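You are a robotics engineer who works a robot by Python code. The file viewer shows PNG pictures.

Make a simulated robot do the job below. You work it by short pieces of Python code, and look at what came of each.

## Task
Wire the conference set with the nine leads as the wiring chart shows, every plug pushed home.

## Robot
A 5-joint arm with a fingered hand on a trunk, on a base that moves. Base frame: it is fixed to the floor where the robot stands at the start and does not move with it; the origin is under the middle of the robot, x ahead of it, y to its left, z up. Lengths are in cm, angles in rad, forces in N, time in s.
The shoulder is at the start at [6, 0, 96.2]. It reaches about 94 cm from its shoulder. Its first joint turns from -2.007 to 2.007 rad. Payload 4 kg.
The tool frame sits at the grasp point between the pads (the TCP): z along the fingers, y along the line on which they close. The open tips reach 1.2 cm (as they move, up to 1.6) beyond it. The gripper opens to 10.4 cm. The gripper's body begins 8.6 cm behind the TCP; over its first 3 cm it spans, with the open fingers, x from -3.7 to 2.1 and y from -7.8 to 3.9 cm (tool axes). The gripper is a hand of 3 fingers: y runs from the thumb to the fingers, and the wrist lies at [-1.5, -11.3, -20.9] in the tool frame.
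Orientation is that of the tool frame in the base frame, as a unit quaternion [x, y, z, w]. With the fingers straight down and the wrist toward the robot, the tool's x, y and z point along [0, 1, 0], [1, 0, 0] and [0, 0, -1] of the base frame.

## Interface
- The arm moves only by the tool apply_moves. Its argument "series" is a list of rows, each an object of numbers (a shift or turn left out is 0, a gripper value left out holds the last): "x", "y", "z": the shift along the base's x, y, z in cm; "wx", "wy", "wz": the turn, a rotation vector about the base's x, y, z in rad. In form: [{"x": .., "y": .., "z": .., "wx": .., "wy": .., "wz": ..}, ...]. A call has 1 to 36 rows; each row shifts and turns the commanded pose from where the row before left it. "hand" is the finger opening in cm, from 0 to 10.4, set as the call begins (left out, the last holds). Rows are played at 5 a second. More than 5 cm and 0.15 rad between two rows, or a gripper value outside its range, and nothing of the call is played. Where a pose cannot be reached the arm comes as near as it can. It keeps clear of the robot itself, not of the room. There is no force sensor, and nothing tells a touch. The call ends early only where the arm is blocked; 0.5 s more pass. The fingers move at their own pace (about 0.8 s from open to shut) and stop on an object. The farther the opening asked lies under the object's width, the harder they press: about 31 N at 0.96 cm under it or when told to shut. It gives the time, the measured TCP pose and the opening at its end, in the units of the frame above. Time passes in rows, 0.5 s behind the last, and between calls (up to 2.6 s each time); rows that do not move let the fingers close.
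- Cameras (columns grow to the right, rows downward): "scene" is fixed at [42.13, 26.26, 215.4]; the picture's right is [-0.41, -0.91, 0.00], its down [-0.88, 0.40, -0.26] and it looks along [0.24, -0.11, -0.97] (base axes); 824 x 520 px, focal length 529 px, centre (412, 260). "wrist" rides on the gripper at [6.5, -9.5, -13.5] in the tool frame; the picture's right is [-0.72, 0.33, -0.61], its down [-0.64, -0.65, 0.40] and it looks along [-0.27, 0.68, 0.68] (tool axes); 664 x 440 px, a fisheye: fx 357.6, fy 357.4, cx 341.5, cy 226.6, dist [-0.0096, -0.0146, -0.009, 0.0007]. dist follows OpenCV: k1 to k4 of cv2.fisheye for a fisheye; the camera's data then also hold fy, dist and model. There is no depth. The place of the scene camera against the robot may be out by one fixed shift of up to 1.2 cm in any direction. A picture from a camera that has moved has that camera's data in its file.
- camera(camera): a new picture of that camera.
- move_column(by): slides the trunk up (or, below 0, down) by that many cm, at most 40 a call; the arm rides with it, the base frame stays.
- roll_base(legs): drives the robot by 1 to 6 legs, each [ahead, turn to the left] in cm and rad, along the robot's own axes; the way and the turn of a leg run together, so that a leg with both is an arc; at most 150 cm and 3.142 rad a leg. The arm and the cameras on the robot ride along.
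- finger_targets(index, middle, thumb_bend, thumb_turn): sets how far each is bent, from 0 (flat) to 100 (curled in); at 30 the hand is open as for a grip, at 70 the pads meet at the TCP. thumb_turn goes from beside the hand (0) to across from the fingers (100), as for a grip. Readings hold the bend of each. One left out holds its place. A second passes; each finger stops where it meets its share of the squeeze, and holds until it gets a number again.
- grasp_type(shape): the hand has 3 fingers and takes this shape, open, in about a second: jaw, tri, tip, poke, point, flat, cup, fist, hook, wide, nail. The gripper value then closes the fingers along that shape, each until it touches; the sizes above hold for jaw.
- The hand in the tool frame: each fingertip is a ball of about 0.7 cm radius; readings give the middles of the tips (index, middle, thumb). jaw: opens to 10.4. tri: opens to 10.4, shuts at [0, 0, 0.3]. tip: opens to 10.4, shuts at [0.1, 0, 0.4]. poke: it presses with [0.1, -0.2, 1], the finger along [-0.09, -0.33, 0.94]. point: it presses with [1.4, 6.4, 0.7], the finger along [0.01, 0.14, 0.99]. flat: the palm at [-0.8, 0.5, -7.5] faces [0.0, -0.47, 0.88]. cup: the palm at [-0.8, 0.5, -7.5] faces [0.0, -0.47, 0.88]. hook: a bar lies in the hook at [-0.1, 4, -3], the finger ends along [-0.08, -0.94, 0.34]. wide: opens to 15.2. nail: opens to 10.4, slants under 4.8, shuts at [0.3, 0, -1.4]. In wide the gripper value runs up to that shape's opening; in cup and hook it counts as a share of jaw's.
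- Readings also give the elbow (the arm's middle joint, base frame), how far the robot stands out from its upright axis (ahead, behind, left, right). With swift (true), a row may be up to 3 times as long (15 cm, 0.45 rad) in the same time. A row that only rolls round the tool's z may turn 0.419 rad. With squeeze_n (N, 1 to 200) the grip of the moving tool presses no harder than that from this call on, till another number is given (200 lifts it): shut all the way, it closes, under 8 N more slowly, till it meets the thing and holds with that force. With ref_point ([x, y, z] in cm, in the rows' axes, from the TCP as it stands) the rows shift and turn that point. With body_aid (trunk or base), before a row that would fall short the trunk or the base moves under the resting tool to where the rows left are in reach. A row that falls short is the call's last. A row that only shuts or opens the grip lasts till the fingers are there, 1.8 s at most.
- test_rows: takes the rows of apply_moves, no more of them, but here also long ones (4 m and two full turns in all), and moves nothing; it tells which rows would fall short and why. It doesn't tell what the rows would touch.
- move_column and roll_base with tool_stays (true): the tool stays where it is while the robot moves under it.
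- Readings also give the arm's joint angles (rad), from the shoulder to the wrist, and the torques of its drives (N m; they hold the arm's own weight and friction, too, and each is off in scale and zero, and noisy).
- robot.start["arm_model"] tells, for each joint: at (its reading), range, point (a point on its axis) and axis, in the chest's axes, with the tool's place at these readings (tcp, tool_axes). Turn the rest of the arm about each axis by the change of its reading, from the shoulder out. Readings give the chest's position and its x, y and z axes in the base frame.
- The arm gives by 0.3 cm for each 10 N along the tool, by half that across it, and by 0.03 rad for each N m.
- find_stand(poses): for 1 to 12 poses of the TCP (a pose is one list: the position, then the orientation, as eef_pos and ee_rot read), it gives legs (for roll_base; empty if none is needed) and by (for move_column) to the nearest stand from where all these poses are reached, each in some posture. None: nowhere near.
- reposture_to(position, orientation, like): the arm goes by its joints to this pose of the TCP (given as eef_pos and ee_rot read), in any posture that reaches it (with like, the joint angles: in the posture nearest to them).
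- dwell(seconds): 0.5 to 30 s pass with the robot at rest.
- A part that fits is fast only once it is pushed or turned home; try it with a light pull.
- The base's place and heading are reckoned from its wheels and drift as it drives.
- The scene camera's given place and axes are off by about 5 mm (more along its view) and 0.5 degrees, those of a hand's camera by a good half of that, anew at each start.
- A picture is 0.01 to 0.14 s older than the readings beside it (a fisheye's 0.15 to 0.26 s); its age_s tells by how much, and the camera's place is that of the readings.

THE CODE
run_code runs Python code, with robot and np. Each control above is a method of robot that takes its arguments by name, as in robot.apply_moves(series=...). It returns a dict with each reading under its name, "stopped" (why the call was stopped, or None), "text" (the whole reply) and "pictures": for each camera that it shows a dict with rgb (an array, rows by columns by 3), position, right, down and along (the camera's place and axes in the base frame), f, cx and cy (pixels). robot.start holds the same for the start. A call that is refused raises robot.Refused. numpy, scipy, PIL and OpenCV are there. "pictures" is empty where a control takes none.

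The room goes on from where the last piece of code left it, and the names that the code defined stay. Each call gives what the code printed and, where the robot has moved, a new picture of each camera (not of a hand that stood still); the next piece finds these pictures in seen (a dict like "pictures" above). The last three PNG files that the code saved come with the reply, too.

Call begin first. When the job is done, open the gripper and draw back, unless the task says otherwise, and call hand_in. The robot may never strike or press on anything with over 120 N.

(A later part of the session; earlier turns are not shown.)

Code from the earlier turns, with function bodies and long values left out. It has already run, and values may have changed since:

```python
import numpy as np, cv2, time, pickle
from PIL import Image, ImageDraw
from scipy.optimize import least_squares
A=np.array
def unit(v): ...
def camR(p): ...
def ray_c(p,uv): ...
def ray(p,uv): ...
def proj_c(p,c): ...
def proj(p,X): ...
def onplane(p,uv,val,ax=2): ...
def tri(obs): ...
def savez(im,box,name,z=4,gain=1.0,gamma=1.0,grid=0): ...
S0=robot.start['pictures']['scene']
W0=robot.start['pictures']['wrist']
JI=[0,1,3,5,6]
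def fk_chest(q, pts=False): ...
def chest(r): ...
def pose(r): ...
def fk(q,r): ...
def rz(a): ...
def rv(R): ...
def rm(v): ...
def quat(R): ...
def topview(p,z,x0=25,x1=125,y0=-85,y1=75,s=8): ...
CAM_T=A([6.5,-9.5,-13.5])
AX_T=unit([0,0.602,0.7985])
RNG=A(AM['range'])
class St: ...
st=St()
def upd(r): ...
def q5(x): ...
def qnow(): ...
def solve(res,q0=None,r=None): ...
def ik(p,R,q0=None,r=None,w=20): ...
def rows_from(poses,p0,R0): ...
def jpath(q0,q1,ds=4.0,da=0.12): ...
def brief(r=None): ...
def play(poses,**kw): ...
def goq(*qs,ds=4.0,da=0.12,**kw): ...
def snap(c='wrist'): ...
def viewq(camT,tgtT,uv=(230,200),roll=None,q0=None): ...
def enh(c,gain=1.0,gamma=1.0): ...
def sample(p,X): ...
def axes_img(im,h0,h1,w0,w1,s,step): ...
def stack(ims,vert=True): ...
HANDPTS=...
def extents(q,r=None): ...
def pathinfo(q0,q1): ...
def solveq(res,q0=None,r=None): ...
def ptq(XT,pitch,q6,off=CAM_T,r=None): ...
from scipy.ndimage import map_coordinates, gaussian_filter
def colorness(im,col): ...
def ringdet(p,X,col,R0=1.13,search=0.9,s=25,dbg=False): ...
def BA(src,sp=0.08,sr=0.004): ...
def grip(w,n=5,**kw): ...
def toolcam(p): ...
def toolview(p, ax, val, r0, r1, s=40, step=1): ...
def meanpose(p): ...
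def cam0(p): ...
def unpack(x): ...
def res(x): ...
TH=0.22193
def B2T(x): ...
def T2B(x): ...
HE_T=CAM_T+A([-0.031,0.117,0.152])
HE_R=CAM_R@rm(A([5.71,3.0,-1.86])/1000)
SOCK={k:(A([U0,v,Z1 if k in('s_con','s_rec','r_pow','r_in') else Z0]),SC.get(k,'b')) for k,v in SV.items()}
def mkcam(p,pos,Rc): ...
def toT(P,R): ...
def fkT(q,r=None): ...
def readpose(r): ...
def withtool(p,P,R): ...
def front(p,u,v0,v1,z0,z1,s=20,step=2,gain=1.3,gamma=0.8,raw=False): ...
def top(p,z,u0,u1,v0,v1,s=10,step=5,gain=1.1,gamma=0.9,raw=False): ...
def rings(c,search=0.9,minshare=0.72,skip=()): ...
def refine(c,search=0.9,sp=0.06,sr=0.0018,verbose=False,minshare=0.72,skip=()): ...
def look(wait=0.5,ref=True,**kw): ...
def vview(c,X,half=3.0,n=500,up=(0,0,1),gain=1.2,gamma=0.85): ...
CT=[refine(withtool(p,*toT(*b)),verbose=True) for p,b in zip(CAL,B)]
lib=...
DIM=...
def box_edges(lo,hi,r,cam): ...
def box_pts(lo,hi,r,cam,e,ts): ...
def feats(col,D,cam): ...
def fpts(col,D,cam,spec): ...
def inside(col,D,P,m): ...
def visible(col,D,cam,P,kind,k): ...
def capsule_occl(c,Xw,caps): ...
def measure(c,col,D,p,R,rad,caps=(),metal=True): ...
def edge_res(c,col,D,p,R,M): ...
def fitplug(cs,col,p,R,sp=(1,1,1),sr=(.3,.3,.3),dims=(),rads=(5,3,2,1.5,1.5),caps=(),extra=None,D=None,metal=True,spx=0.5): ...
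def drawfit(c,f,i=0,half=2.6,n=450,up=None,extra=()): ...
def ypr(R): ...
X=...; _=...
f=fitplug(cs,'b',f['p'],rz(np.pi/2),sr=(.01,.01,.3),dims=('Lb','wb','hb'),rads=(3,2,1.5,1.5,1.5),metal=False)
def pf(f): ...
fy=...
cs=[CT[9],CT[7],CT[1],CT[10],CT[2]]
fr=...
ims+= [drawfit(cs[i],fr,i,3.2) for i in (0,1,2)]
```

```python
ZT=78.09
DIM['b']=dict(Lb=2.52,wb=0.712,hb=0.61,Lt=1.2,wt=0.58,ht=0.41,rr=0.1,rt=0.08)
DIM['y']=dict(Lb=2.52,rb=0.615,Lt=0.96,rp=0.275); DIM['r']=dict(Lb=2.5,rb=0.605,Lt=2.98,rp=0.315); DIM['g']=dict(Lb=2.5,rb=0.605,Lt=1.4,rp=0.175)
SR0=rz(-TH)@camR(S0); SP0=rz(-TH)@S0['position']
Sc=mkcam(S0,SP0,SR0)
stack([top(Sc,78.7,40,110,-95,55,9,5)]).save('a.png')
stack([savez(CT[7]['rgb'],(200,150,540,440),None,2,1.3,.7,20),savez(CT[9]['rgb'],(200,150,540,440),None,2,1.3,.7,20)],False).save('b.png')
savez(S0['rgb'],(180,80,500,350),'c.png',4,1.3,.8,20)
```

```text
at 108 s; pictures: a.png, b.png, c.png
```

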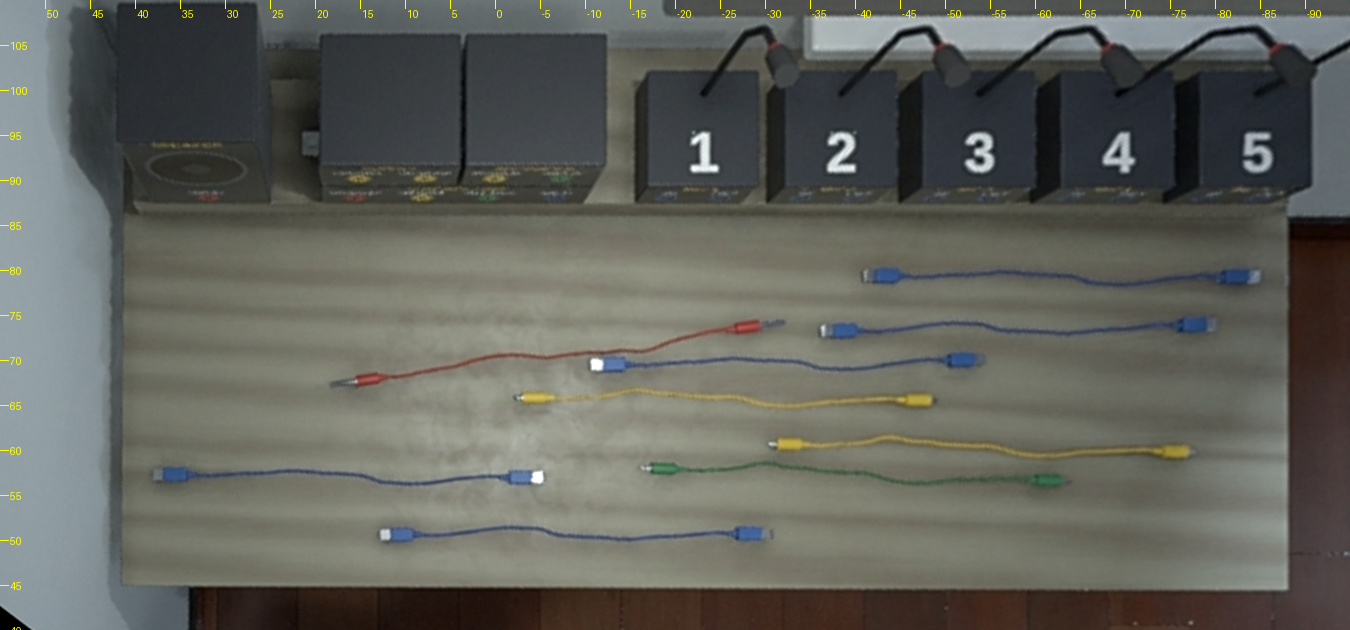

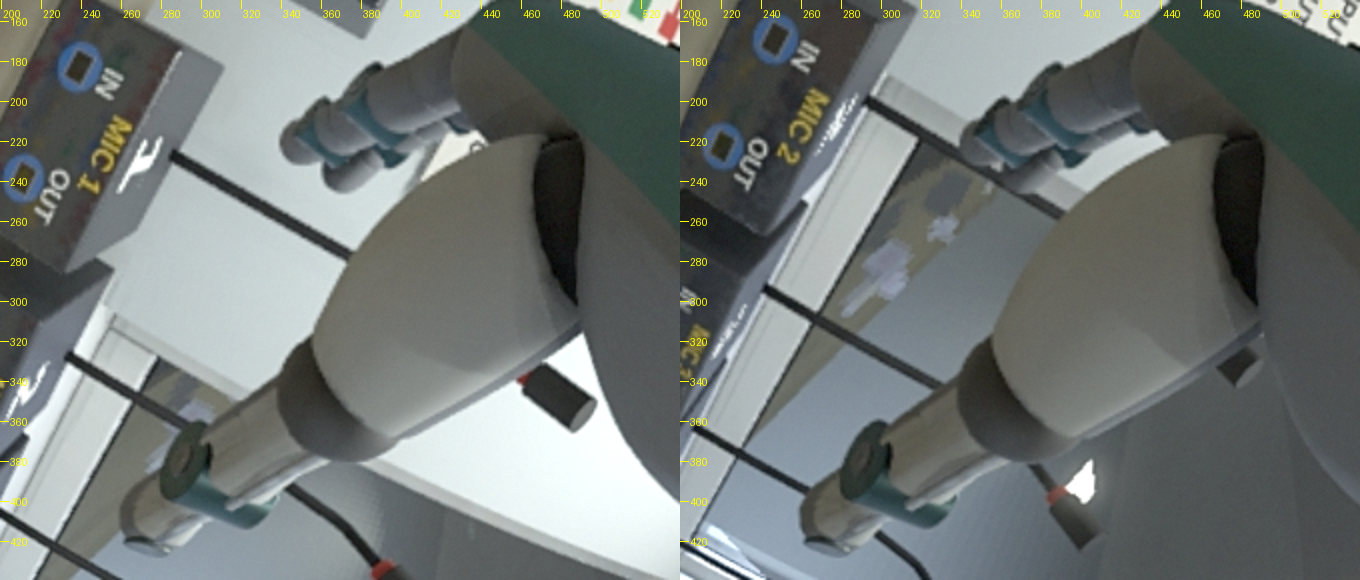

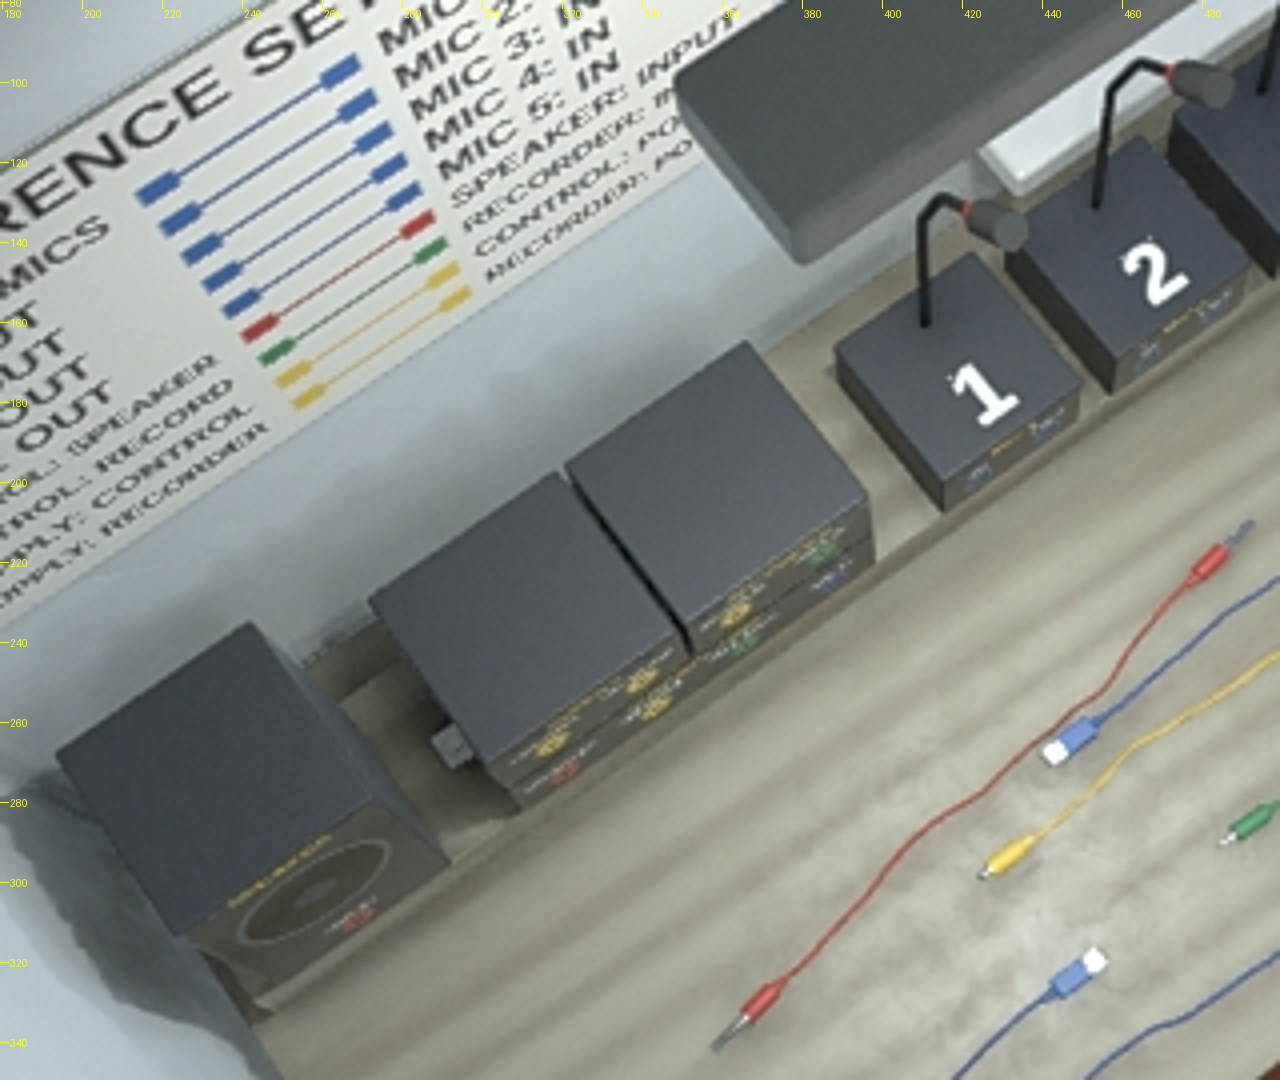

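```python
pts=[((482.25,220),(75.34,-26.3,78.69)),((449,263.75),(71.13,-11.57,78.7)),((431.5,293.75),(67.48,-2.82,78.7)),((269,309.25),SOCK['spk'][0]),((321,272.75),SOCK['c_spk'][0]),((343.25,256.5),SOCK['c_pow'][0]),((317.25,265.5),SOCK['s_con'][0]),((385.25,217.75),SOCK['r_in'][0]),((424,197.75),SOCK['m1i'][0]),((466.75,167.5),SOCK['m2i'][0])]
from scipy.ndimage import label, center_of_mass
def blobs(c,col,z=78.7,u0=44,u1=87,v0=-90,v1=42,s=8,thr=None):
    im,vs,us=top(c,z,u0,u1,v0,v1,s,raw=True); C=gaussian_filter(colorness(im,col),0.35*s)
    thr=thr or {'b':42,'r':50,'y':62,'g':24}[col]
    L,n=label(C>thr); out=[]
    for i in range(1,n+1):
        yy,xx=np.where(L==i)
        if len(yy)<s*s*0.6: continue
        w=C[yy,xx]-thr; P=np.stack([us[yy],vs[xx]],1); m=(P*w[:,None]).sum(0)/w.sum()
        ev,V=np.linalg.eigh(np.cov((P-m).T,aweights=w)); out.append((m,np.degrees(np.arctan2(V[1,1],V[0,1]))%180,len(yy)/s/s))
    return out
# extra points seen by the wrist camera
for col,c,box in (('g',CT[1],(57,62,-21,-14)),('y',CT[1],(60,65,-35,-27)),('b',CT[9],(72,83,-46,-33))):
    print(col,blobs(c,col,78.7,*box,s=12,thr=25))
def res(x):
    c=mkcam(S0,SP0+x[:3],rm(x[3:])@SR0)
    return np.r_[((proj(c,A([p[1] for p in pts]))-A([p[0] for p in pts]))/0.3).ravel(),x[:3]/1.0,x[3:]/0.009]
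s=least_squares(res,np.zeros(6)); print(s.x,s.fun[:-6]*.3)
SP,SR=SP0+s.x[:3],rm(s.x[3:])@SR0
def scene():
    return mkcam(robot.camera(camera='scene')['pictures']['scene'],SP,SR)
Sc=mkcam(S0,SP,SR)
for col in 'bryg': print(col,[(np.round(m,1).tolist(),round(a),round(ar,1)) for m,a,ar in blobs(Sc,col)])
print('mic1 head',tri([(Sc,(431,137)),(CT[7],(491,357))]),'stem',tri([(Sc,(410.5,160.5)),(CT[7],(287,227))]),'ring2',tri([(Sc,(472,97)),(CT[7],(391,434))]))
print('speaker top',onplane(Sc,A([272,279.5]),87.5,0),onplane(Sc,A([223,312.5]),87.5,0))
for n_,uv in dict(fr=(715,177),fl=(335,473)).items(): print(n_,onplane(Sc,A(uv),ZT))
print('wall foot',onplane(Sc,A([364,454]),0),onplane(Sc,A([385,484]),0),onplane(Sc,A([700,22]),0))
savez(S0['rgb'],(300,380,660,520),'a.png',4,1.3,.7,20)
```

```text
g [(array([ 59.612, -17.514]), np.float64(88.189657303826), 3.7916666666666665)]
y [(array([ 62.374, -31.696]), np.float64(87.91458240965598), 10.395833333333334)]
b [(array([ 81.494, -42.193]), np.float64(97.3341388222611), 8.965277777777777), (array([ 75.325, -37.459]), np.float64(93.61827860005756), 7.486111111111111)]
[ 1.193 -0.387 -1.403  0.012 -0.004  0.001] [ 0.267 -0.81   0.079 -0.535 -0.29  -0.005 -0.104  0.32  -0.385 -0.113  0.179 -0.155  0.061  0.064  0.051 -0.527  0.32   0.829 -0.173  0.903]
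b [([80.8, -41.4], 90, 2.8), ([80.7, -79.2], 92, 2.2), ([75.4, -74.6], 92, 2.8), ([74.8, -36.8], 92, 2.9), ([71.6, -49.4], 92, 3.1), ([71.1, -11.6], 91, 2.6), ([59.0, 36.7], 90, 2.5), ([58.7, -1.2], 90, 2.2), ([52.6, -26.3], 90, 3.0), ([52.4, 11.7], 91, 2.4)]
r [([75.2, -26.0], 98, 2.2), ([69.5, 15.3], 98, 1.4), ([67.5, -2.9], 90, 0.7), ([67.2, -44.6], 90, 0.8), ([62.4, -30.8], 89, 1.2)]
y [([67.5, -3.0], 90, 2.2), ([67.2, -44.6], 90, 2.5), ([62.4, -30.8], 89, 2.6), ([61.5, -72.5], 89, 1.5)]
g [([67.5, -3.0], 90, 1.8), ([67.2, -44.7], 90, 2.1), ([62.4, -30.8], 89, 2.2), ([61.5, -72.6], 88, 1.2), ([59.7, -17.1], 88, 2.4), ([58.4, -58.8], 89, 1.9)]
mic1 head (array([ 88.891, -18.4  , 113.613]), [array([ 0.6, -0.3]), array([ 0.4, -1.4])]) stem (array([ 96.676, -18.355,  89.46 ]), [array([ 0.3, -0.2]), array([ 0.2, -0.7])]) ring2 (array([ 92.04 , -32.31 , 111.097]), [array([ 1. , -0.1]), array([ 0.6, -1.8])])
speaker top [ 87.5    26.071 102.145] [ 87.5    38.258 102.946]
fr [ 46.332 -85.007  78.09 ]
fl [46.771 42.252 78.09 ]
wall foot [44.927 44.62   0.   ] [31.522 44.508  0.   ] [ 105.575 -194.045   -0.   ]
at 108 s; pictures: a.png
```

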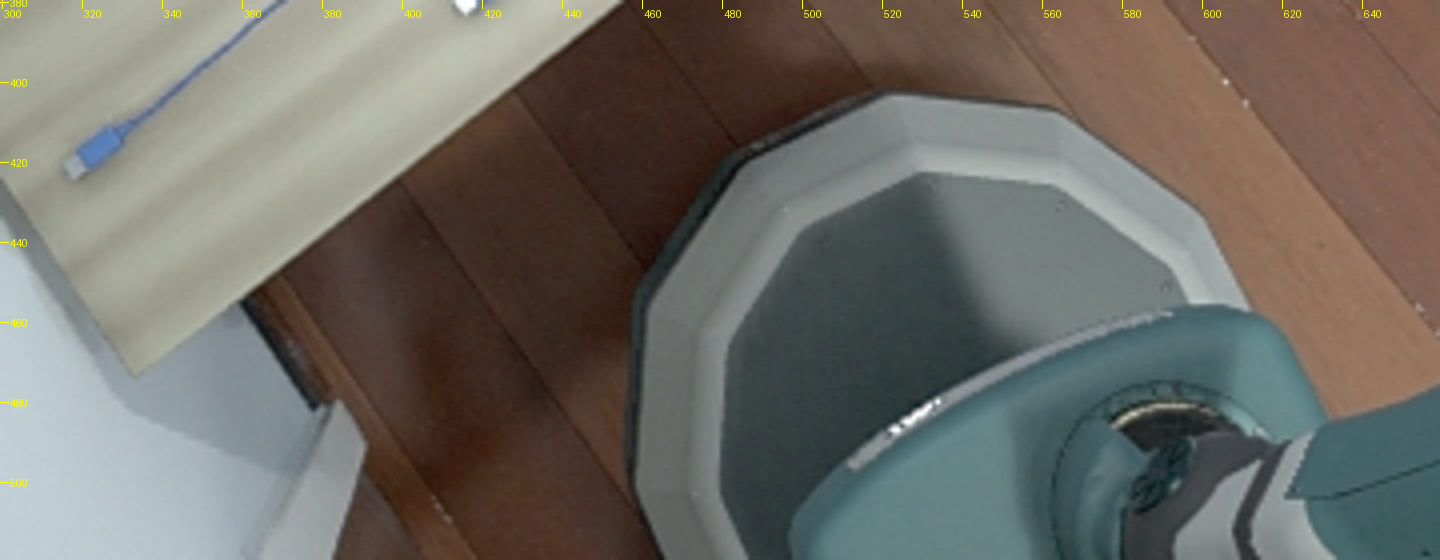

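```python
W0['r']=robot.start; c=withtool(W0,*readpose(robot.start))
savez(W0['rgb'],(0,60,200,330),'a.png',4,1.6,.7,20)
for uv in [(86,246),(94,244),(78,240),(30,282),(3,305)]: print(uv,onplane(c,A(uv,float),0))
print(onplane(c,A([172,86.]),ZT),onplane(c,A([0,170.]),46.5,0))
```

```text
(86, 246) [ 56.781 -80.889   0.   ]
(94, 244) [ 55.567 -83.621   0.   ]
(78, 240) [ 60.171 -79.848   0.   ]
(30, 282) [ 60.063 -57.136   0.   ]
(3, 305) [ 60.981 -43.944   0.   ]
[ 46.23  -85.581  78.09 ] [ 46.5   -57.181  79.783]
at 108 s; pictures: a.png
```

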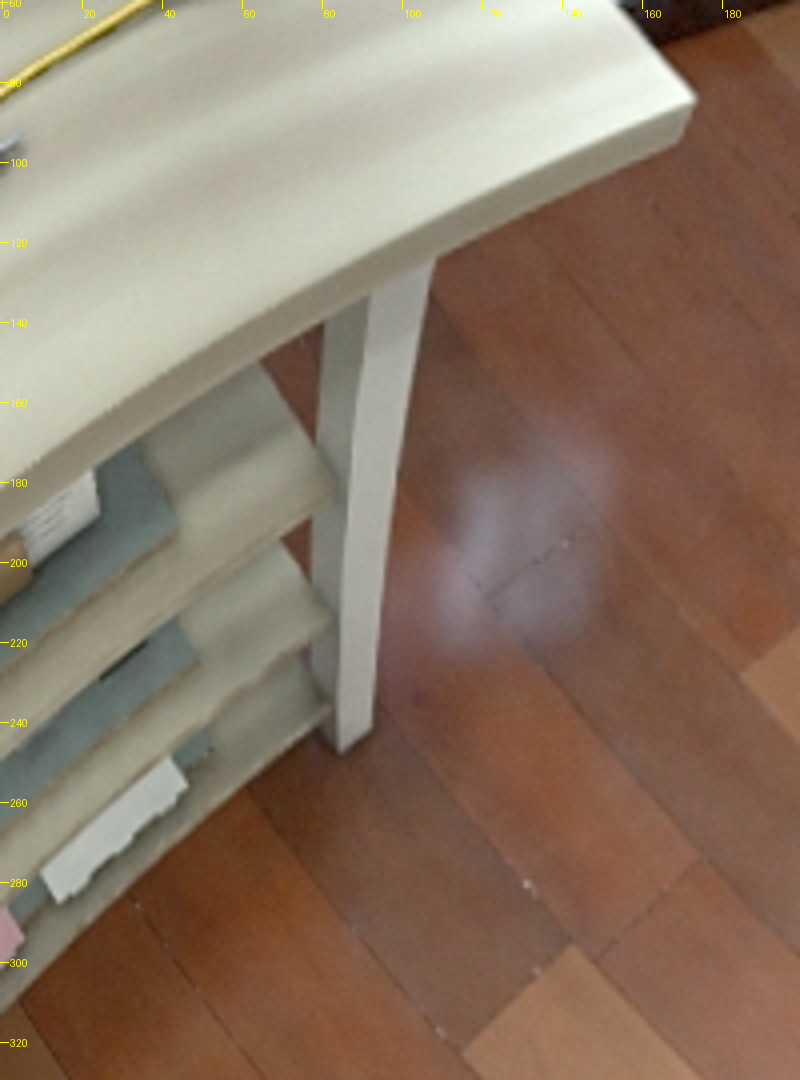

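```python
lib = r'''
def solveq(res,q0=None,r=None):
    r=r or st.r
    q0=qnow() if q0 is None else A(q0,float)
    lo=RNG[JI,0]+0.02; hi=RNG[JI,1]-0.02; lo[2]=0.12
    x0=np.clip(q0[JI],lo+1e-3,hi-1e-3)
    s=least_squares(lambda x:res(q5(x),*fkT(q5(x),r)),x0,bounds=(lo,hi))
    return q5(s.x),np.abs(s.fun).max()
def baseT(r=None):
    x,y,h=(r or st.r)['robot x, y, heading']; d=st.GR@A([np.cos(h),np.sin(h),0])
    return B2T([x,y,0])[:2],np.arctan2(d[1],d[0])
def shoulderT(r=None):
    c,C=chest(r or st.r); return B2T(c+C@A([6,0,0]))
def q0for(XT,r=None):
    d=A(XT)[:2]-shoulderT(r)[:2]; return baseT(r)[1]-np.arctan2(d[1],d[0])
def ptq(XT,pitch,q6,off=CAM_T,r=None):
    c=A(XT,float)
    return solveq(lambda q,P,Q:np.r_[P+Q@off-c,20*(q[1]+q[3]+q[5]-pitch),20*(q[6]-q6)],[q0for(c,r),.5,0,1.5,0,pitch-2,q6],r)
def extents(q,r=None):
    p,R=fkT(q,r); X=p+HANDPTS@R.T
    return X[:,2].min(),X[:,0].max(),X[:,1].max()
def brief(r=None):
    r=r or st.r; p,R=readpose(r); b,h=baseT(r)
    print('t',r['time_s'],'T',p,'q',A(r['joint angles'])[JI],'grip',r['grip_width'],'base',b,round(np.degrees(h),1),'chest z',r['chest position'][2],'stopped',r.get('stopped'))
def drive(legs,**kw):
    r=upd(robot.roll_base(legs=[[float(a),float(b)] for a,b in legs],**kw))
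    if r['stopped']: print('STOPPED',r['stopped'])
    return r
def relocate(search=2.5,verbose=True):
    """correct the odometry frame on the socket rings"""
    c=look(ref=False); O=rings(c,search)
    if len(O)<2: print('relocate: rings',list(O)); return c
    P,R=c['P'],c['R']; Xs=A([SOCK[k][0] for k in O]); UV=A([o['uv'] for o in O.values()]); piv=shoulderT()
    def res(x):
        Z=rz(x[8]); Q=Z@rm(x[3:6])@R; Pp=piv+Z@(P+x[:3]-piv)+np.r_[x[6:8],0]
        return np.r_[((proj_c(c,(Xs-Pp-Q@HE_T)@(Q@HE_R))-UV)/0.1).ravel(),x[:3]/.05,x[3:6]/.0015,x[6:8]/1.5,x[8]/.03]
    s=least_squares(res,np.zeros(9),loss='soft_l1',f_scale=2); x=s.x; Z=rz(x[8])
    st.GR=Z@st.GR; st.Gt=piv+Z@(st.Gt-piv)+np.r_[x[6:8],0]
    if verbose: print('relocate',len(O),'rings: shift',x[6:8],'turn deg %.2f'%np.degrees(x[8]),'dz %.2f'%x[2],'rms %.2f'%(0.1*np.sqrt(np.mean(s.fun[:-9]**2))))
    c=refine(withtool(c,*readpose(st.r))); st.log[-1]=c; return c
'''
open('lib10.py','w').write(lib); exec(lib)
qt=q5([0.25,-0.15,2.0,0.55,1.75]); print(fkT(qt)[0],pathinfo(qnow(),qt))
q1,e=ptq([50,-12,112],2.0,0.2); print(pathinfo(qnow(),q1),pathinfo(q1,qt))
goq(q1,qt); brief()
r=drive([[18.4,0]]); brief(); print(r['stands out'])
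```

```text
[ 52.946 -21.727 108.194] zmin 90.6 umax 70.8 vmax -7.9
zmin 90.6 umax 70.8 vmax -9.3 zmin 99.5 umax 66.0 vmax -9.4
t 113.5 T [ 52.852 -21.716 108.231] q [ 0.251 -0.152  2.     0.552  1.744] grip 10.19 base [0.155 0.006] -12.6 chest z 96.19 stopped None
t 115.0 T [ 70.889 -25.843 108.34 ] q [ 0.251 -0.15   1.995  0.56   1.745] grip 10.19 base [18.277 -4.093] -12.5 chest z 96.24 stopped None
[58.6, 28.6, 32.6, 32.6]
at 115 s; pictures: scene, wrist
```

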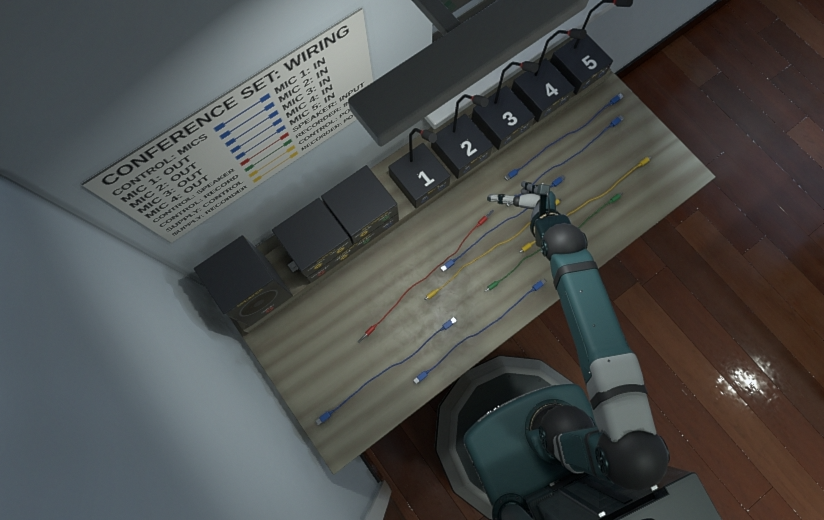

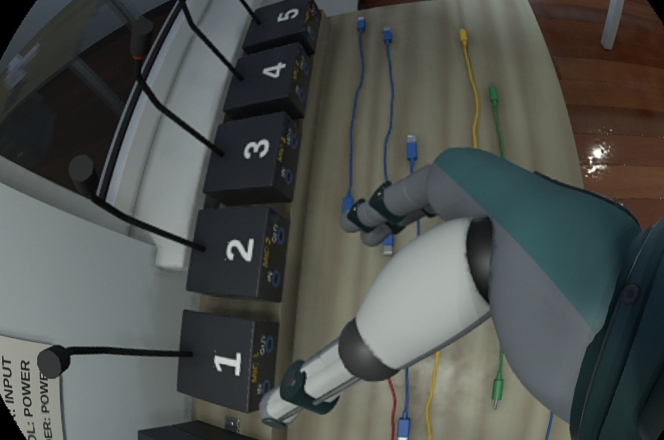

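```python
q=qnow(); q[0]=1.0; goq(q); r=drive([[0,0.9]]); brief(); print(r['stands out'])
```

```text
t 120.3 T [ 72.128 -14.104 108.421] q [ 0.998 -0.152  1.993  0.565  1.745] grip 10.19 base [18.079 -3.608] 38.0 chest z 96.24 stopped None
[40.6, 28.6, 32.6, 46.6]
at 120 s; pictures: scene, wrist
```

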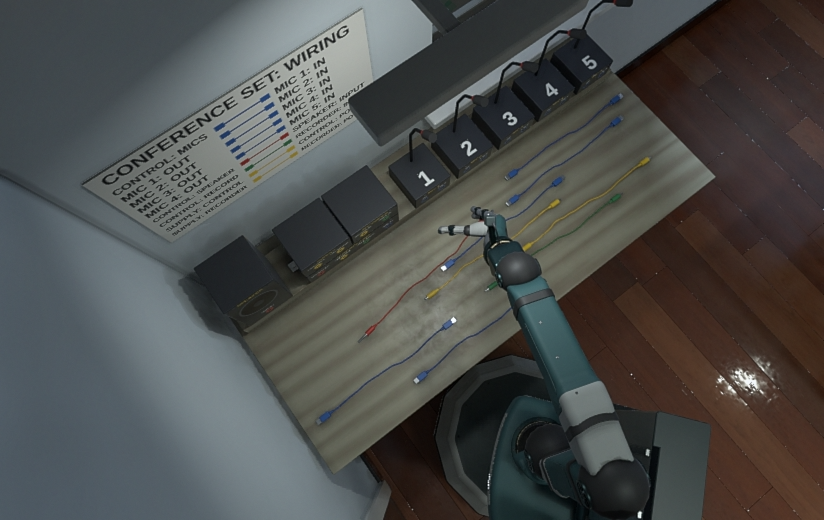

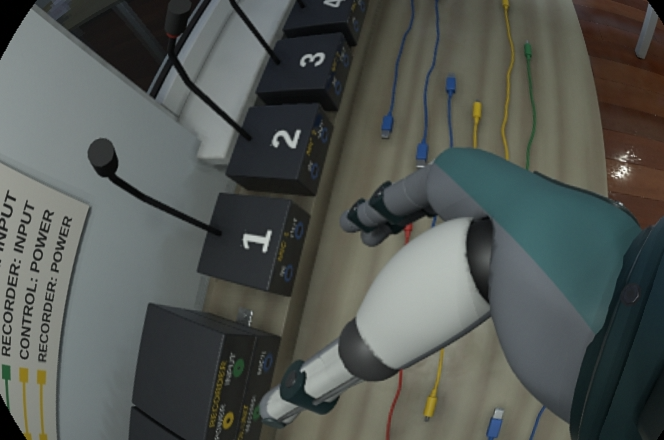

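```python
Sc=scene(); b,h=baseT()
for z in (70,80,90):
    print(z,[np.round(onplane(Sc,A(uv,float),z)[:2]-b,1).tolist() for uv in [(520,395),(500,420),(488,500),(560,398)]])
for z in (130,150,170):
    print(z,[np.round(rz(-h)[:2,:2]@(onplane(Sc,A(uv,float),z)[:2]-b),1).tolist() for uv in [(657,413),(711,422),(700,518)]])
savez(Sc['rgb'],(420,330,740,520),'a.png',4,1.3,.7,20)
```

```text
70 [[15.1, -2.5], [13.4, 5.7], [0.3, 20.3], [8.2, -10.4]]
80 [[16.1, -1.0], [14.5, 6.7], [2.4, 20.3], [9.7, -8.3]]
90 [[17.1, 0.6], [15.7, 7.6], [4.4, 20.2], [11.2, -6.2]]
130 [[0.3, -10.6], [-7.7, -11.4], [-7.8, 2.3]]
150 [[8.7, -8.8], [2.6, -9.4], [2.6, 1.1]]
170 [[17.2, -7.0], [13.0, -7.4], [12.9, -0.2]]
at 120 s; pictures: a.png
```

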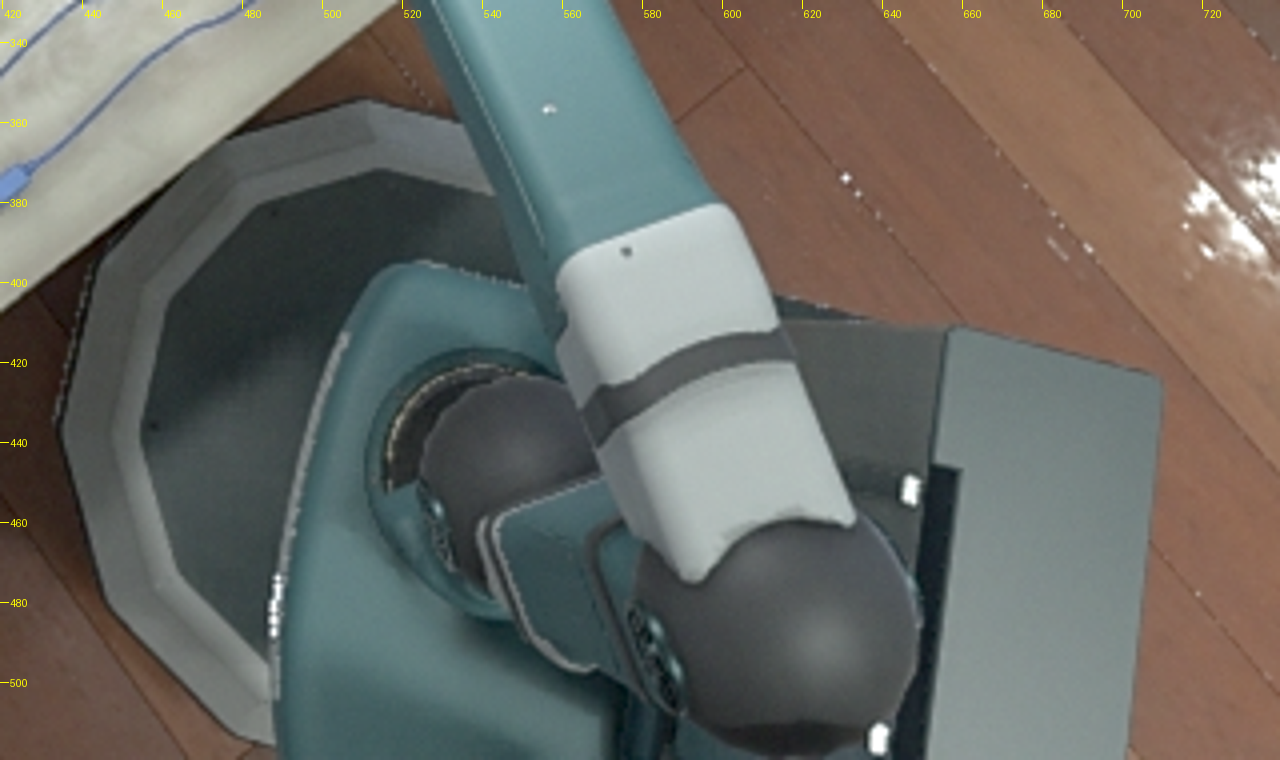

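```python
q=qnow(); q[0]=1.75; goq(q); r=drive([[0,np.pi/2-baseT()[1]]]); brief(); print(r['stands out'])
q1,e=ptq([62,0,108],2.3,1.75); print(q1,e,pathinfo(qnow(),q1)); goq(q1)
c=relocate(); brief()
```

```text
t 125.7 T [ 68.87  -4.44 108.58] q [ 1.751 -0.154  1.991  0.569  1.744] grip 10.19 base [18.048 -4.021] 89.3 chest z 96.24 stopped None
[28.6, 28.6, 32.6, 53.4]
[ 1.641  0.07   0.     2.322  0.    -0.093  1.75 ] 2.1316282072803006e-14 zmin 87.2 umax 73.7 vmax 7.0
relocate 10 rings: shift [-0.401  0.126] turn deg 1.46 dz 0.06 rms 0.04
t 127.7 T [69.927  2.491 92.237] q [ 1.641  0.073  2.318 -0.084  1.751] grip 10.19 base [17.798 -3.897] 90.8 chest z 96.24 stopped None
at 128 s; pictures: scene, wrist
```

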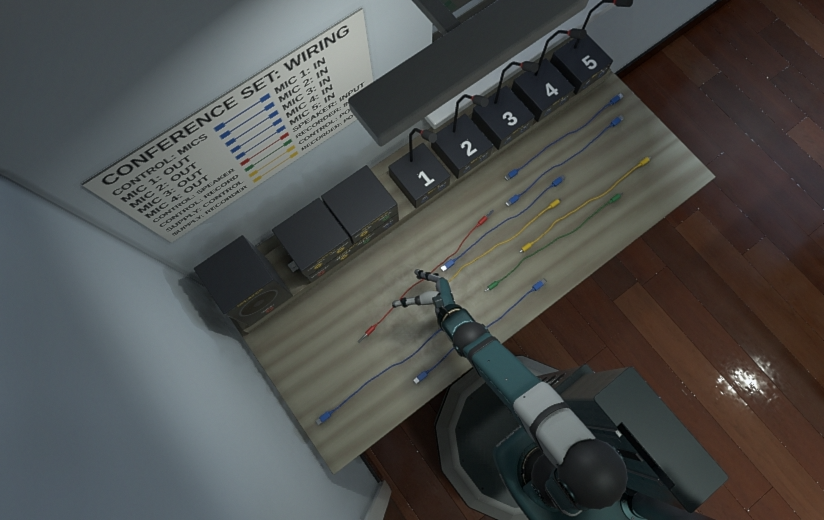

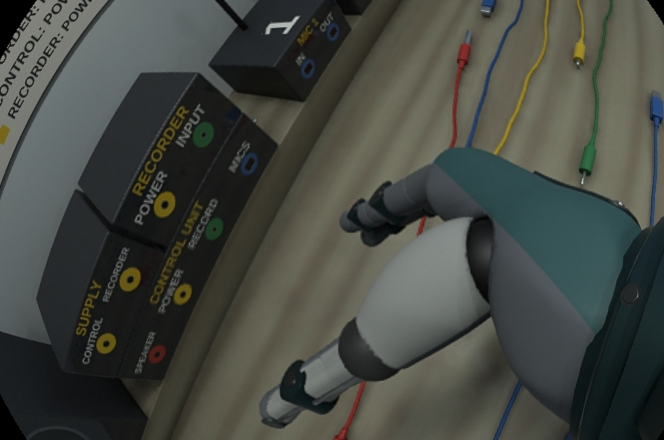

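```python
lib = r'''
st.est=None
def cur():
    if st.est is not None and st.est[0] is st.r: return st.est[1],st.est[2]
    return readpose(st.r)
def setest(c): st.est=(st.r,c['P'],c['R'])
def see(wait=0.5,**kw):
    c=look(wait,**kw); setest(c); return c
def playq(qs,q0=None,**kw):
    q=qnow() if q0 is None else q0; r=None; P=[fk(x,st.r) for x in [q]+list(qs)]
    for i in range(0,len(qs),36):
        r=upd(robot.apply_moves(series=rows_from(P[i+1:i+37],*P[i]),**kw))
        if r['stopped']: print('STOPPED',r['stopped']); break
    return r
def goq(*qs,ds=4.0,da=0.12,**kw):
    q=qnow(); path=[]
    for q1 in qs: path+=jpath(q,q1,ds,da); q=q1
    return playq(path,**kw)
def aim(g,X,a,b,q0=None,dP=0,dR=np.eye(3),r=None):
    """joints that put tool point g at X and tool direction a along b"""
    g=A(g,float); a=unit(a); b=unit(b)
    return solveq(lambda q,P,Q:np.r_[P+dP+dR@Q@g-X,20*(dR@Q@a-b)],q0,r)
def linplan(g,X,a,b=None,ds=1.0,da=0.08):
    P,R=cur(); q=qnow(); Pf,Rf=fkT(q); dP=P-Pf; dR=R@Rf.T; g=A(g,float); a=unit(a)
    X0=P+R@g; b0=R@a; b=b0 if b is None else unit(b); X=A(X,float)
    ax=np.cross(b0,b); an=np.arctan2(np.linalg.norm(ax),b0@b); ax=ax/max(np.linalg.norm(ax),1e-9)
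    n=int(max(1,np.ceil(np.linalg.norm(X-X0)/ds),np.ceil(an/da))); qs=[]
    for k in range(1,n+1):
        q1,e=aim(g,X0+(X-X0)*k/n,a,rm(ax*an*k/n)@b0,q,dP,dR)
        if e>0.05: raise RuntimeError('unreachable step %d/%d err %.2f q %s'%(k,n,e,q1))
        if np.abs(q1-q).max()>0.5: raise RuntimeError('jump at step %d %s %s'%(k,q,q1))
        qs+=jpath(q,q1,4.0,0.13) if np.abs(q1-q).max()>0.04 else [q1]; q=q1
    return qs
def lin(g,X,a,b=None,ds=1.0,da=0.08,**kw): return playq(linplan(g,X,a,b,ds,da),**kw)
def shift(d,g=(0,0,0),a=(1,0,0),ds=1.0,**kw):
    P,R=cur(); return lin(g,P+R@A(g,float)+A(d,float),a,None,ds,**kw)
def hdir(deg): return A([np.cos(np.radians(deg)),np.sin(np.radians(deg)),0])
def handR(yaw,rho,th):
    d=hdir(yaw); l=np.cross([0,0,1],d)
    return rm(-l*np.radians(th))@np.stack([d,-l,[0,0,-1]],1)@rm([np.radians(rho),0,0])
def angles(R):
    """yaw, rho, theta of a hand whose pinch line is level"""
    s=least_squares(lambda x:rv(handR(*x)@R.T),[np.degrees(np.arctan2(R[1,0],R[0,0])),15,10]); return s.x
def pinchline(rho): return A([0,np.cos(np.radians(rho)),-np.sin(np.radians(rho))])
def seedq(X,R):
    a=R@AX_T; q0=q0for(X-R@A([1.5,11.3,20.9])); az=baseT()[1]-q0; h=a[:2]@A([np.cos(az),np.sin(az)])
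    pitch=np.arctan2(h,a[2])%(2*np.pi); best=None
    for q6 in np.linspace(-2.9,2.9,13):
        q=q5([q0,.6,1.6,pitch-2.2,q6]); e=np.linalg.norm(rv(fkT(q)[1]@R.T))
        if best is None or e<best[0]: best=(e,q)
    return best[1]
def graspq(g,X,yaw,rho,th0=10):
    """pinch line level and across the plug, theta free"""
    return aim(g,X,pinchline(rho),hdir(yaw-90),seedq(A(X,float),handR(yaw,rho,th0)))
def grip(w,n=5,**kw): return upd(robot.apply_moves(series=[dict(x=0)]*n,hand=w,**kw))
def tips(): return A(st.r['fingertips'],float)
def handcaps(c):
    P,R=c['P'],c['R']; T=A(c['r']['fingertips'],float)
    caps=[(T[0],T[0]+A([0,1.0,-1.4]),0.78),(T[2],T[2]+A([0,-.6,-1.8]),0.85),(T[2]+A([0,-.6,-1.8]),T[2]+A([0,-.9,-4.5]),1.1)]
    return [(P+R@a,P+R@b,r) for a,b,r in caps]
def ontable(cs,col,ctr,yaw,rads=(8,5,3,2,1.5,1.5),caps=(),**kw):
    """fit a plug that lies on the table; ctr = guess of the body's middle"""
    p=np.r_[A(ctr,float)[:2],ZT+0.605]+hdir(yaw)*1.26
    f=fitplug(cs,col,p,rz(np.radians(yaw)),sp=(1,1,0.02),sr=(.02,.02,.3),rads=rads,caps=caps,metal=False,**kw)
    f['yaw']=ypr(f['R'])[0]; f['ctr']=f['p']-f['R'][:,0]*1.26; return f
def pf(f,name=''): print(name,'front',f['p'],'ypr',np.round(ypr(f['R']),1),'n',f['n'],'inl',f['inl'],'med %.2f'%f['med'],'sd',f['sd'][:3],np.round(np.degrees(f['sd'][3:6]),1))
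'''
open('lib11.py','w').write(lib); exec(lib)
upd(robot.grasp_type(shape='tip')); grip(3.2)
G=A([0,-0.08,0.35])
X=A([69.5,15.3,ZT+0.75+5])
q1,e=graspq(G,X,98,0); print(q1,e,angles(fkT(q1)[1]))
qm,_=graspq(G,X+A([0,0,8]),98,0); print(pathinfo(qnow(),qm),pathinfo(qm,q1))
goq(qm,q1); c=see(verbose=True); brief()
f=ontable([c],'r',(69.5,15.3),98); pf(f); drawfit(c,f,half=3.5).save('a.png')
```

```text
[1.372 0.317 0.    2.035 0.    0.141 0.096] 0.00016735459677397202 [98.    -0.     3.299]
zmin 87.1 umax 77.4 vmax 22.2 zmin 82.6 umax 77.5 vmax 22.2
rings ['spk', 'c_spk', 's_con', 's_rec'] dP [ 0.048 -0.032 -0.039] dR(mrad) [ 0.8  1.2 -1.2] rms px 0.05
t 135.8 T [69.612 15.303 84.276] q [1.37  0.318 2.033 0.141 0.091] grip 3.17 base [17.798 -3.897] 90.8 chest z 96.24 stopped None
 front [69.254 16.698 78.693] ypr [98.4  0.2 -0. ] n 40 inl 34 med 0.09 sd [0.019 0.022 0.02 ] [0.1 1.1 0.8]
at 136 s; pictures: scene, wrist, a.png
```

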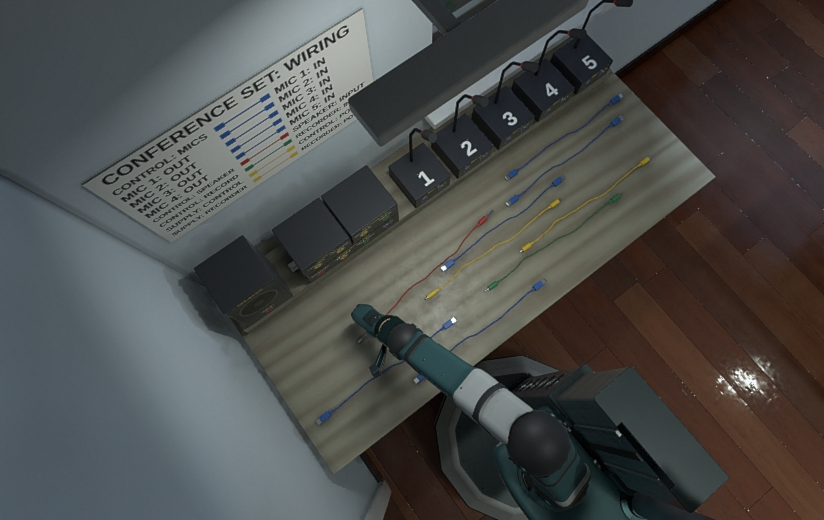

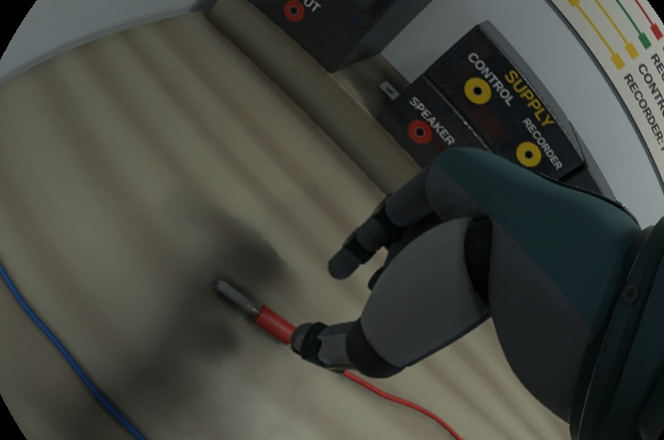

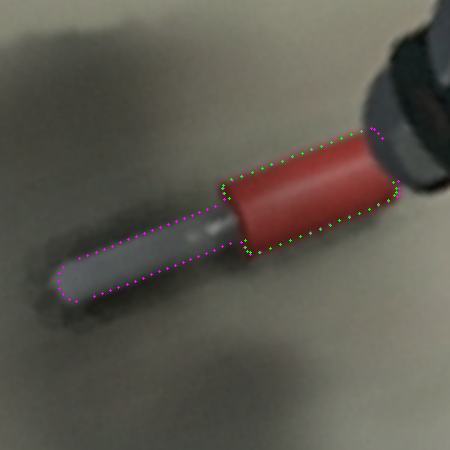

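```python
X=f['p']-f['R'][:,0]*1.5; X[2]=ZT+0.72
lin(G,X+A([0,0,1.0]),pinchline(0),hdir(f['yaw']-90),ds=1.5); c=see(verbose=True)
f=ontable([c],'r',f['ctr'],f['yaw'],rads=(4,2,1.5,1.5),caps=handcaps(c)); pf(f)
X=f['p']-f['R'][:,0]*1.5; X[2]=ZT+0.72
lin(G,X,pinchline(0),hdir(f['yaw']-90),ds=0.5); c=see(verbose=True); print('G at',c['P']+c['R']@G,'want',X, st.r['joint torques'])
f1=ontable([c],'r',f['ctr'],f['yaw'],rads=(4,2,1.5,1.5),caps=handcaps(c)); pf(f1); ims=[drawfit(c,f1,half=3.5)]
r=grip(0,n=6,squeeze_n=15); c=see(verbose=True); print(r['grip_width'],r['bend'],r['fingertips'],r['joint torques'])
f2=fitplug([c],'r',f1['p'],f1['R'],sp=(.3,.3,.1),sr=(.1,.1,.1),caps=handcaps(c)); pf(f2); ims.append(drawfit(c,f2,half=3.5))
stack(ims,False).save('a.png')
```

```text
rings ['c_spk', 's_con', 's_rec'] dP [ 0.022 -0.062 -0.04 ] dR(mrad) [-0.5  0.9 -1.1] rms px 0.07
 front [69.238 16.769 78.699] ypr [98.  -0.2 -0. ] n 34 inl 29 med 0.24 sd [0.03  0.023 0.02 ] [0.1 1.1 1.3]
rings ['c_spk', 's_con', 's_rec', 'r_pow'] dP [ 0.02  -0.08   0.042] dR(mrad) [ 0.2 -0.3 -0.7] rms px 0.06
G at [69.498 15.232 78.912] want [69.446 15.284 78.81 ] [0.7, -8.84, 0.19, -3.6, 0.07, -0.78, 0.16]
 front [69.254 16.744 78.701] ypr [97.7 -0.4 -0. ] n 33 inl 21 med 0.26 sd [0.031 0.027 0.02 ] [0.1 1.1 1.3]
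rings ['c_spk', 's_con', 's_rec', 'r_pow'] dP [ 0.023 -0.159 -0.022] dR(mrad) [-0.4  1.  -0.3] rms px 0.06
0.53 [67.0, 95.0, 67.0, 100.0] [[0.06, 0.87, 0.48], [-0.94, -0.41, -5.07], [0.01, -1.15, 0.34]] [0.86, -8.99, 0.18, -3.35, 0.06, -0.86, 0.19]
 front [69.021 16.671 78.686] ypr [103.9  -4.1   0.2] n 7 inl 4 med 0.36 sd [0.104 0.288 0.098] [0.1 5.  3.2]
at 141 s; pictures: scene, wrist, a.png
```

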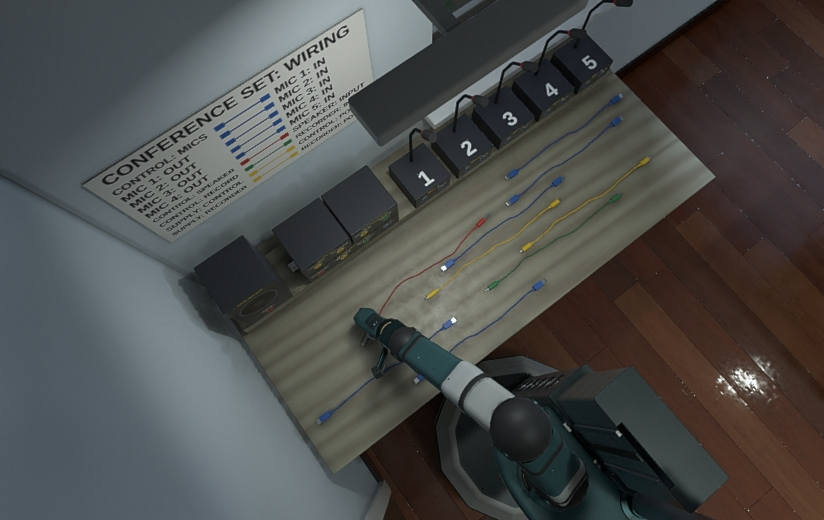

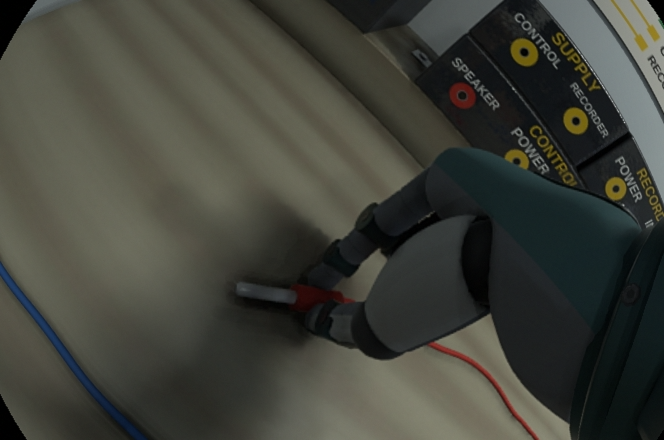

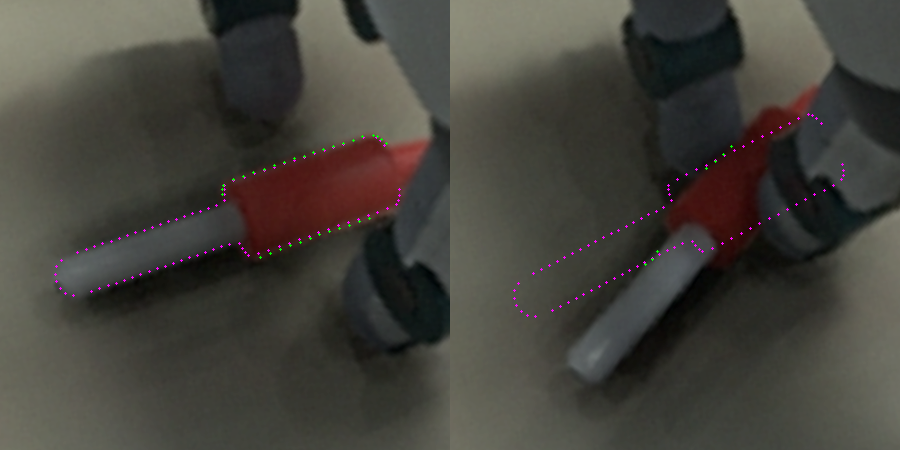

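```python
P,R=c['P'],c['R']; print('G',P+R@G,[P+R@t for t in tips()])
res_=[]
for yaw in (115,125,135):
  for pit in (-25,0,25):
    Rr=rz(np.radians(yaw))@rm([0,-np.radians(pit),0])
    tipray=ray(c,A([238,289.])); fr=ray(c,A([296,297.]))
    p0=c['position']+fr*np.linalg.norm(f1['p']-c['position'])
    g=fitplug([c],'r',p0,Rr,sp=(.7,.7,.7),sr=(.1,.4,.4),caps=handcaps(c),rads=(6,4,3,2,1.5)); res_.append(g); pf(g)
g=max(res_,key=lambda g:g['inl'])
stack([drawfit(c,g,half=3.5,n=600,extra=[P+R@t for t in tips()]),savez(c['rgb'],(225,230,375,380),None,4,1.8,.8)],False).save('a.png')
```

```text
G [69.528 15.233 78.935] [array([70.515, 15.672, 78.87 ]), array([69.41 , 13.976, 84.735]), array([68.583, 14.78 , 79.008])]
 front [68.579 16.597 78.803] ypr [128.7   2.5   2.8] n 63 inl 61 med 0.13 sd [0.121 0.035 0.196] [0.1 1.9 0.8]
 front [68.665 16.505 78.765] ypr [129.7   5.2  -0.7] n 54 inl 52 med 0.12 sd [0.131 0.05  0.204] [0.1 2.3 0.8]
 front [69.061 16.384 78.272] ypr [150.2  42.1 -20.1] n 54 inl 49 med 0.13 sd [0.167 0.062 0.241] [0.1 1.  0.2]
 front [68.575 16.599 78.808] ypr [128.7   2.6   0.7] n 63 inl 60 med 0.15 sd [0.121 0.035 0.196] [0.1 1.9 0.8]
 front [68.567 16.601 78.821] ypr [128.8   2.8  -0.1] n 63 inl 60 med 0.12 sd [0.121 0.035 0.196] [0.1 1.9 0.7]
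 front [68.702 16.553 78.648] ypr [133.6  13.8  -2.9] n 50 inl 49 med 0.14 sd [0.137 0.061 0.219] [0.1 2.9 1. ]
 front [68.86  16.439 78.447] ypr [135.9 -23.    0.4] n 10 inl 7 med 0.30 sd [0.53  0.44  0.597] [ 0.1 21.2  5.9]
 front [68.568 16.601 78.819] ypr [128.8   2.7   0.1] n 63 inl 61 med 0.13 sd [0.121 0.035 0.196] [0.1 1.9 0.7]
 front [68.675 16.566 78.676] ypr [133.1  12.7   0.6] n 49 inl 49 med 0.14 sd [0.134 0.059 0.217] [0.1 3.1 1.2]
at 141 s; pictures: a.png
```

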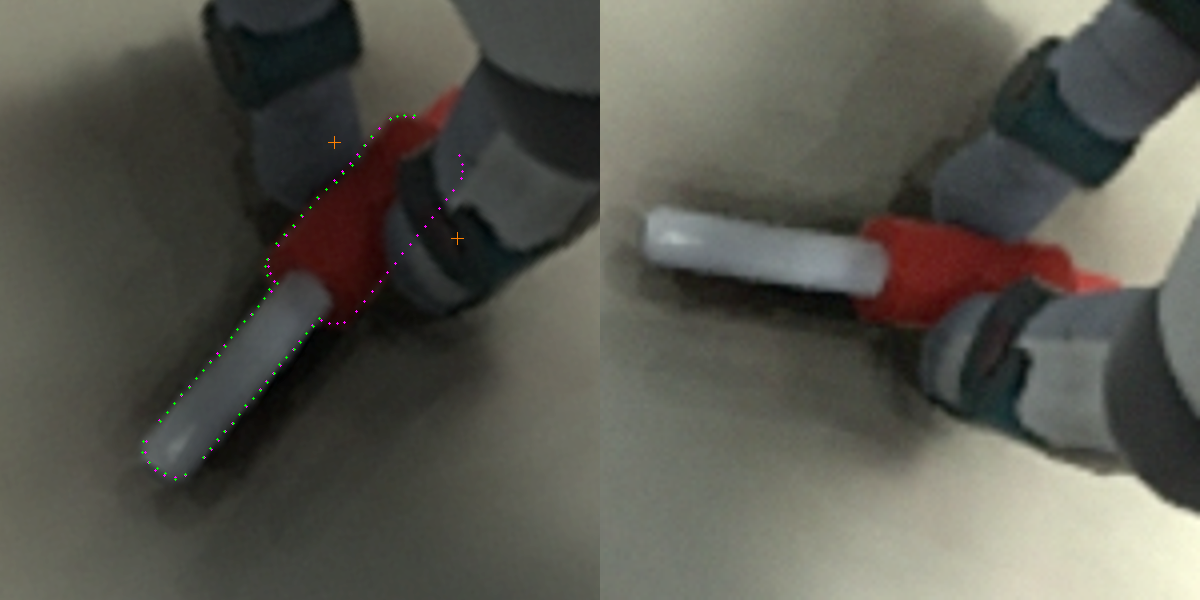

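```python
print(st.r['fingertips'],st.r['grip_width'])
r=grip(3.4,n=6); c=see(); print(r['fingertips'])
shift([0,0,4],ds=2); c=see(verbose=True)
print(blobs(c,'r',78.7,60,80,8,24,s=12,thr=25))
Sc=scene(); stack([top(c,78.7,60,80,5,25,25,2),top(Sc,78.7,60,85,-35,25,14,5)],False).save('a.png')
```

```text
[[0.29, 0.96, 0.43], [-0.9, -0.38, -5.51], [-0.31, -1.08, 0.26]] 0.43
[[-0.02, 2.44, 0.36], [-0.91, -0.37, -4.73], [0.04, -2.52, 0.34]]
rings ['c_spk', 's_con', 's_rec'] dP [ 0.053 -0.137  0.025] dR(mrad) [-0.9  0.1 -1.3] rms px 0.04
[(array([69.827, 15.377]), np.float64(124.62466154223299), 3.701388888888889)]
at 146 s; pictures: scene, wrist, a.png
```

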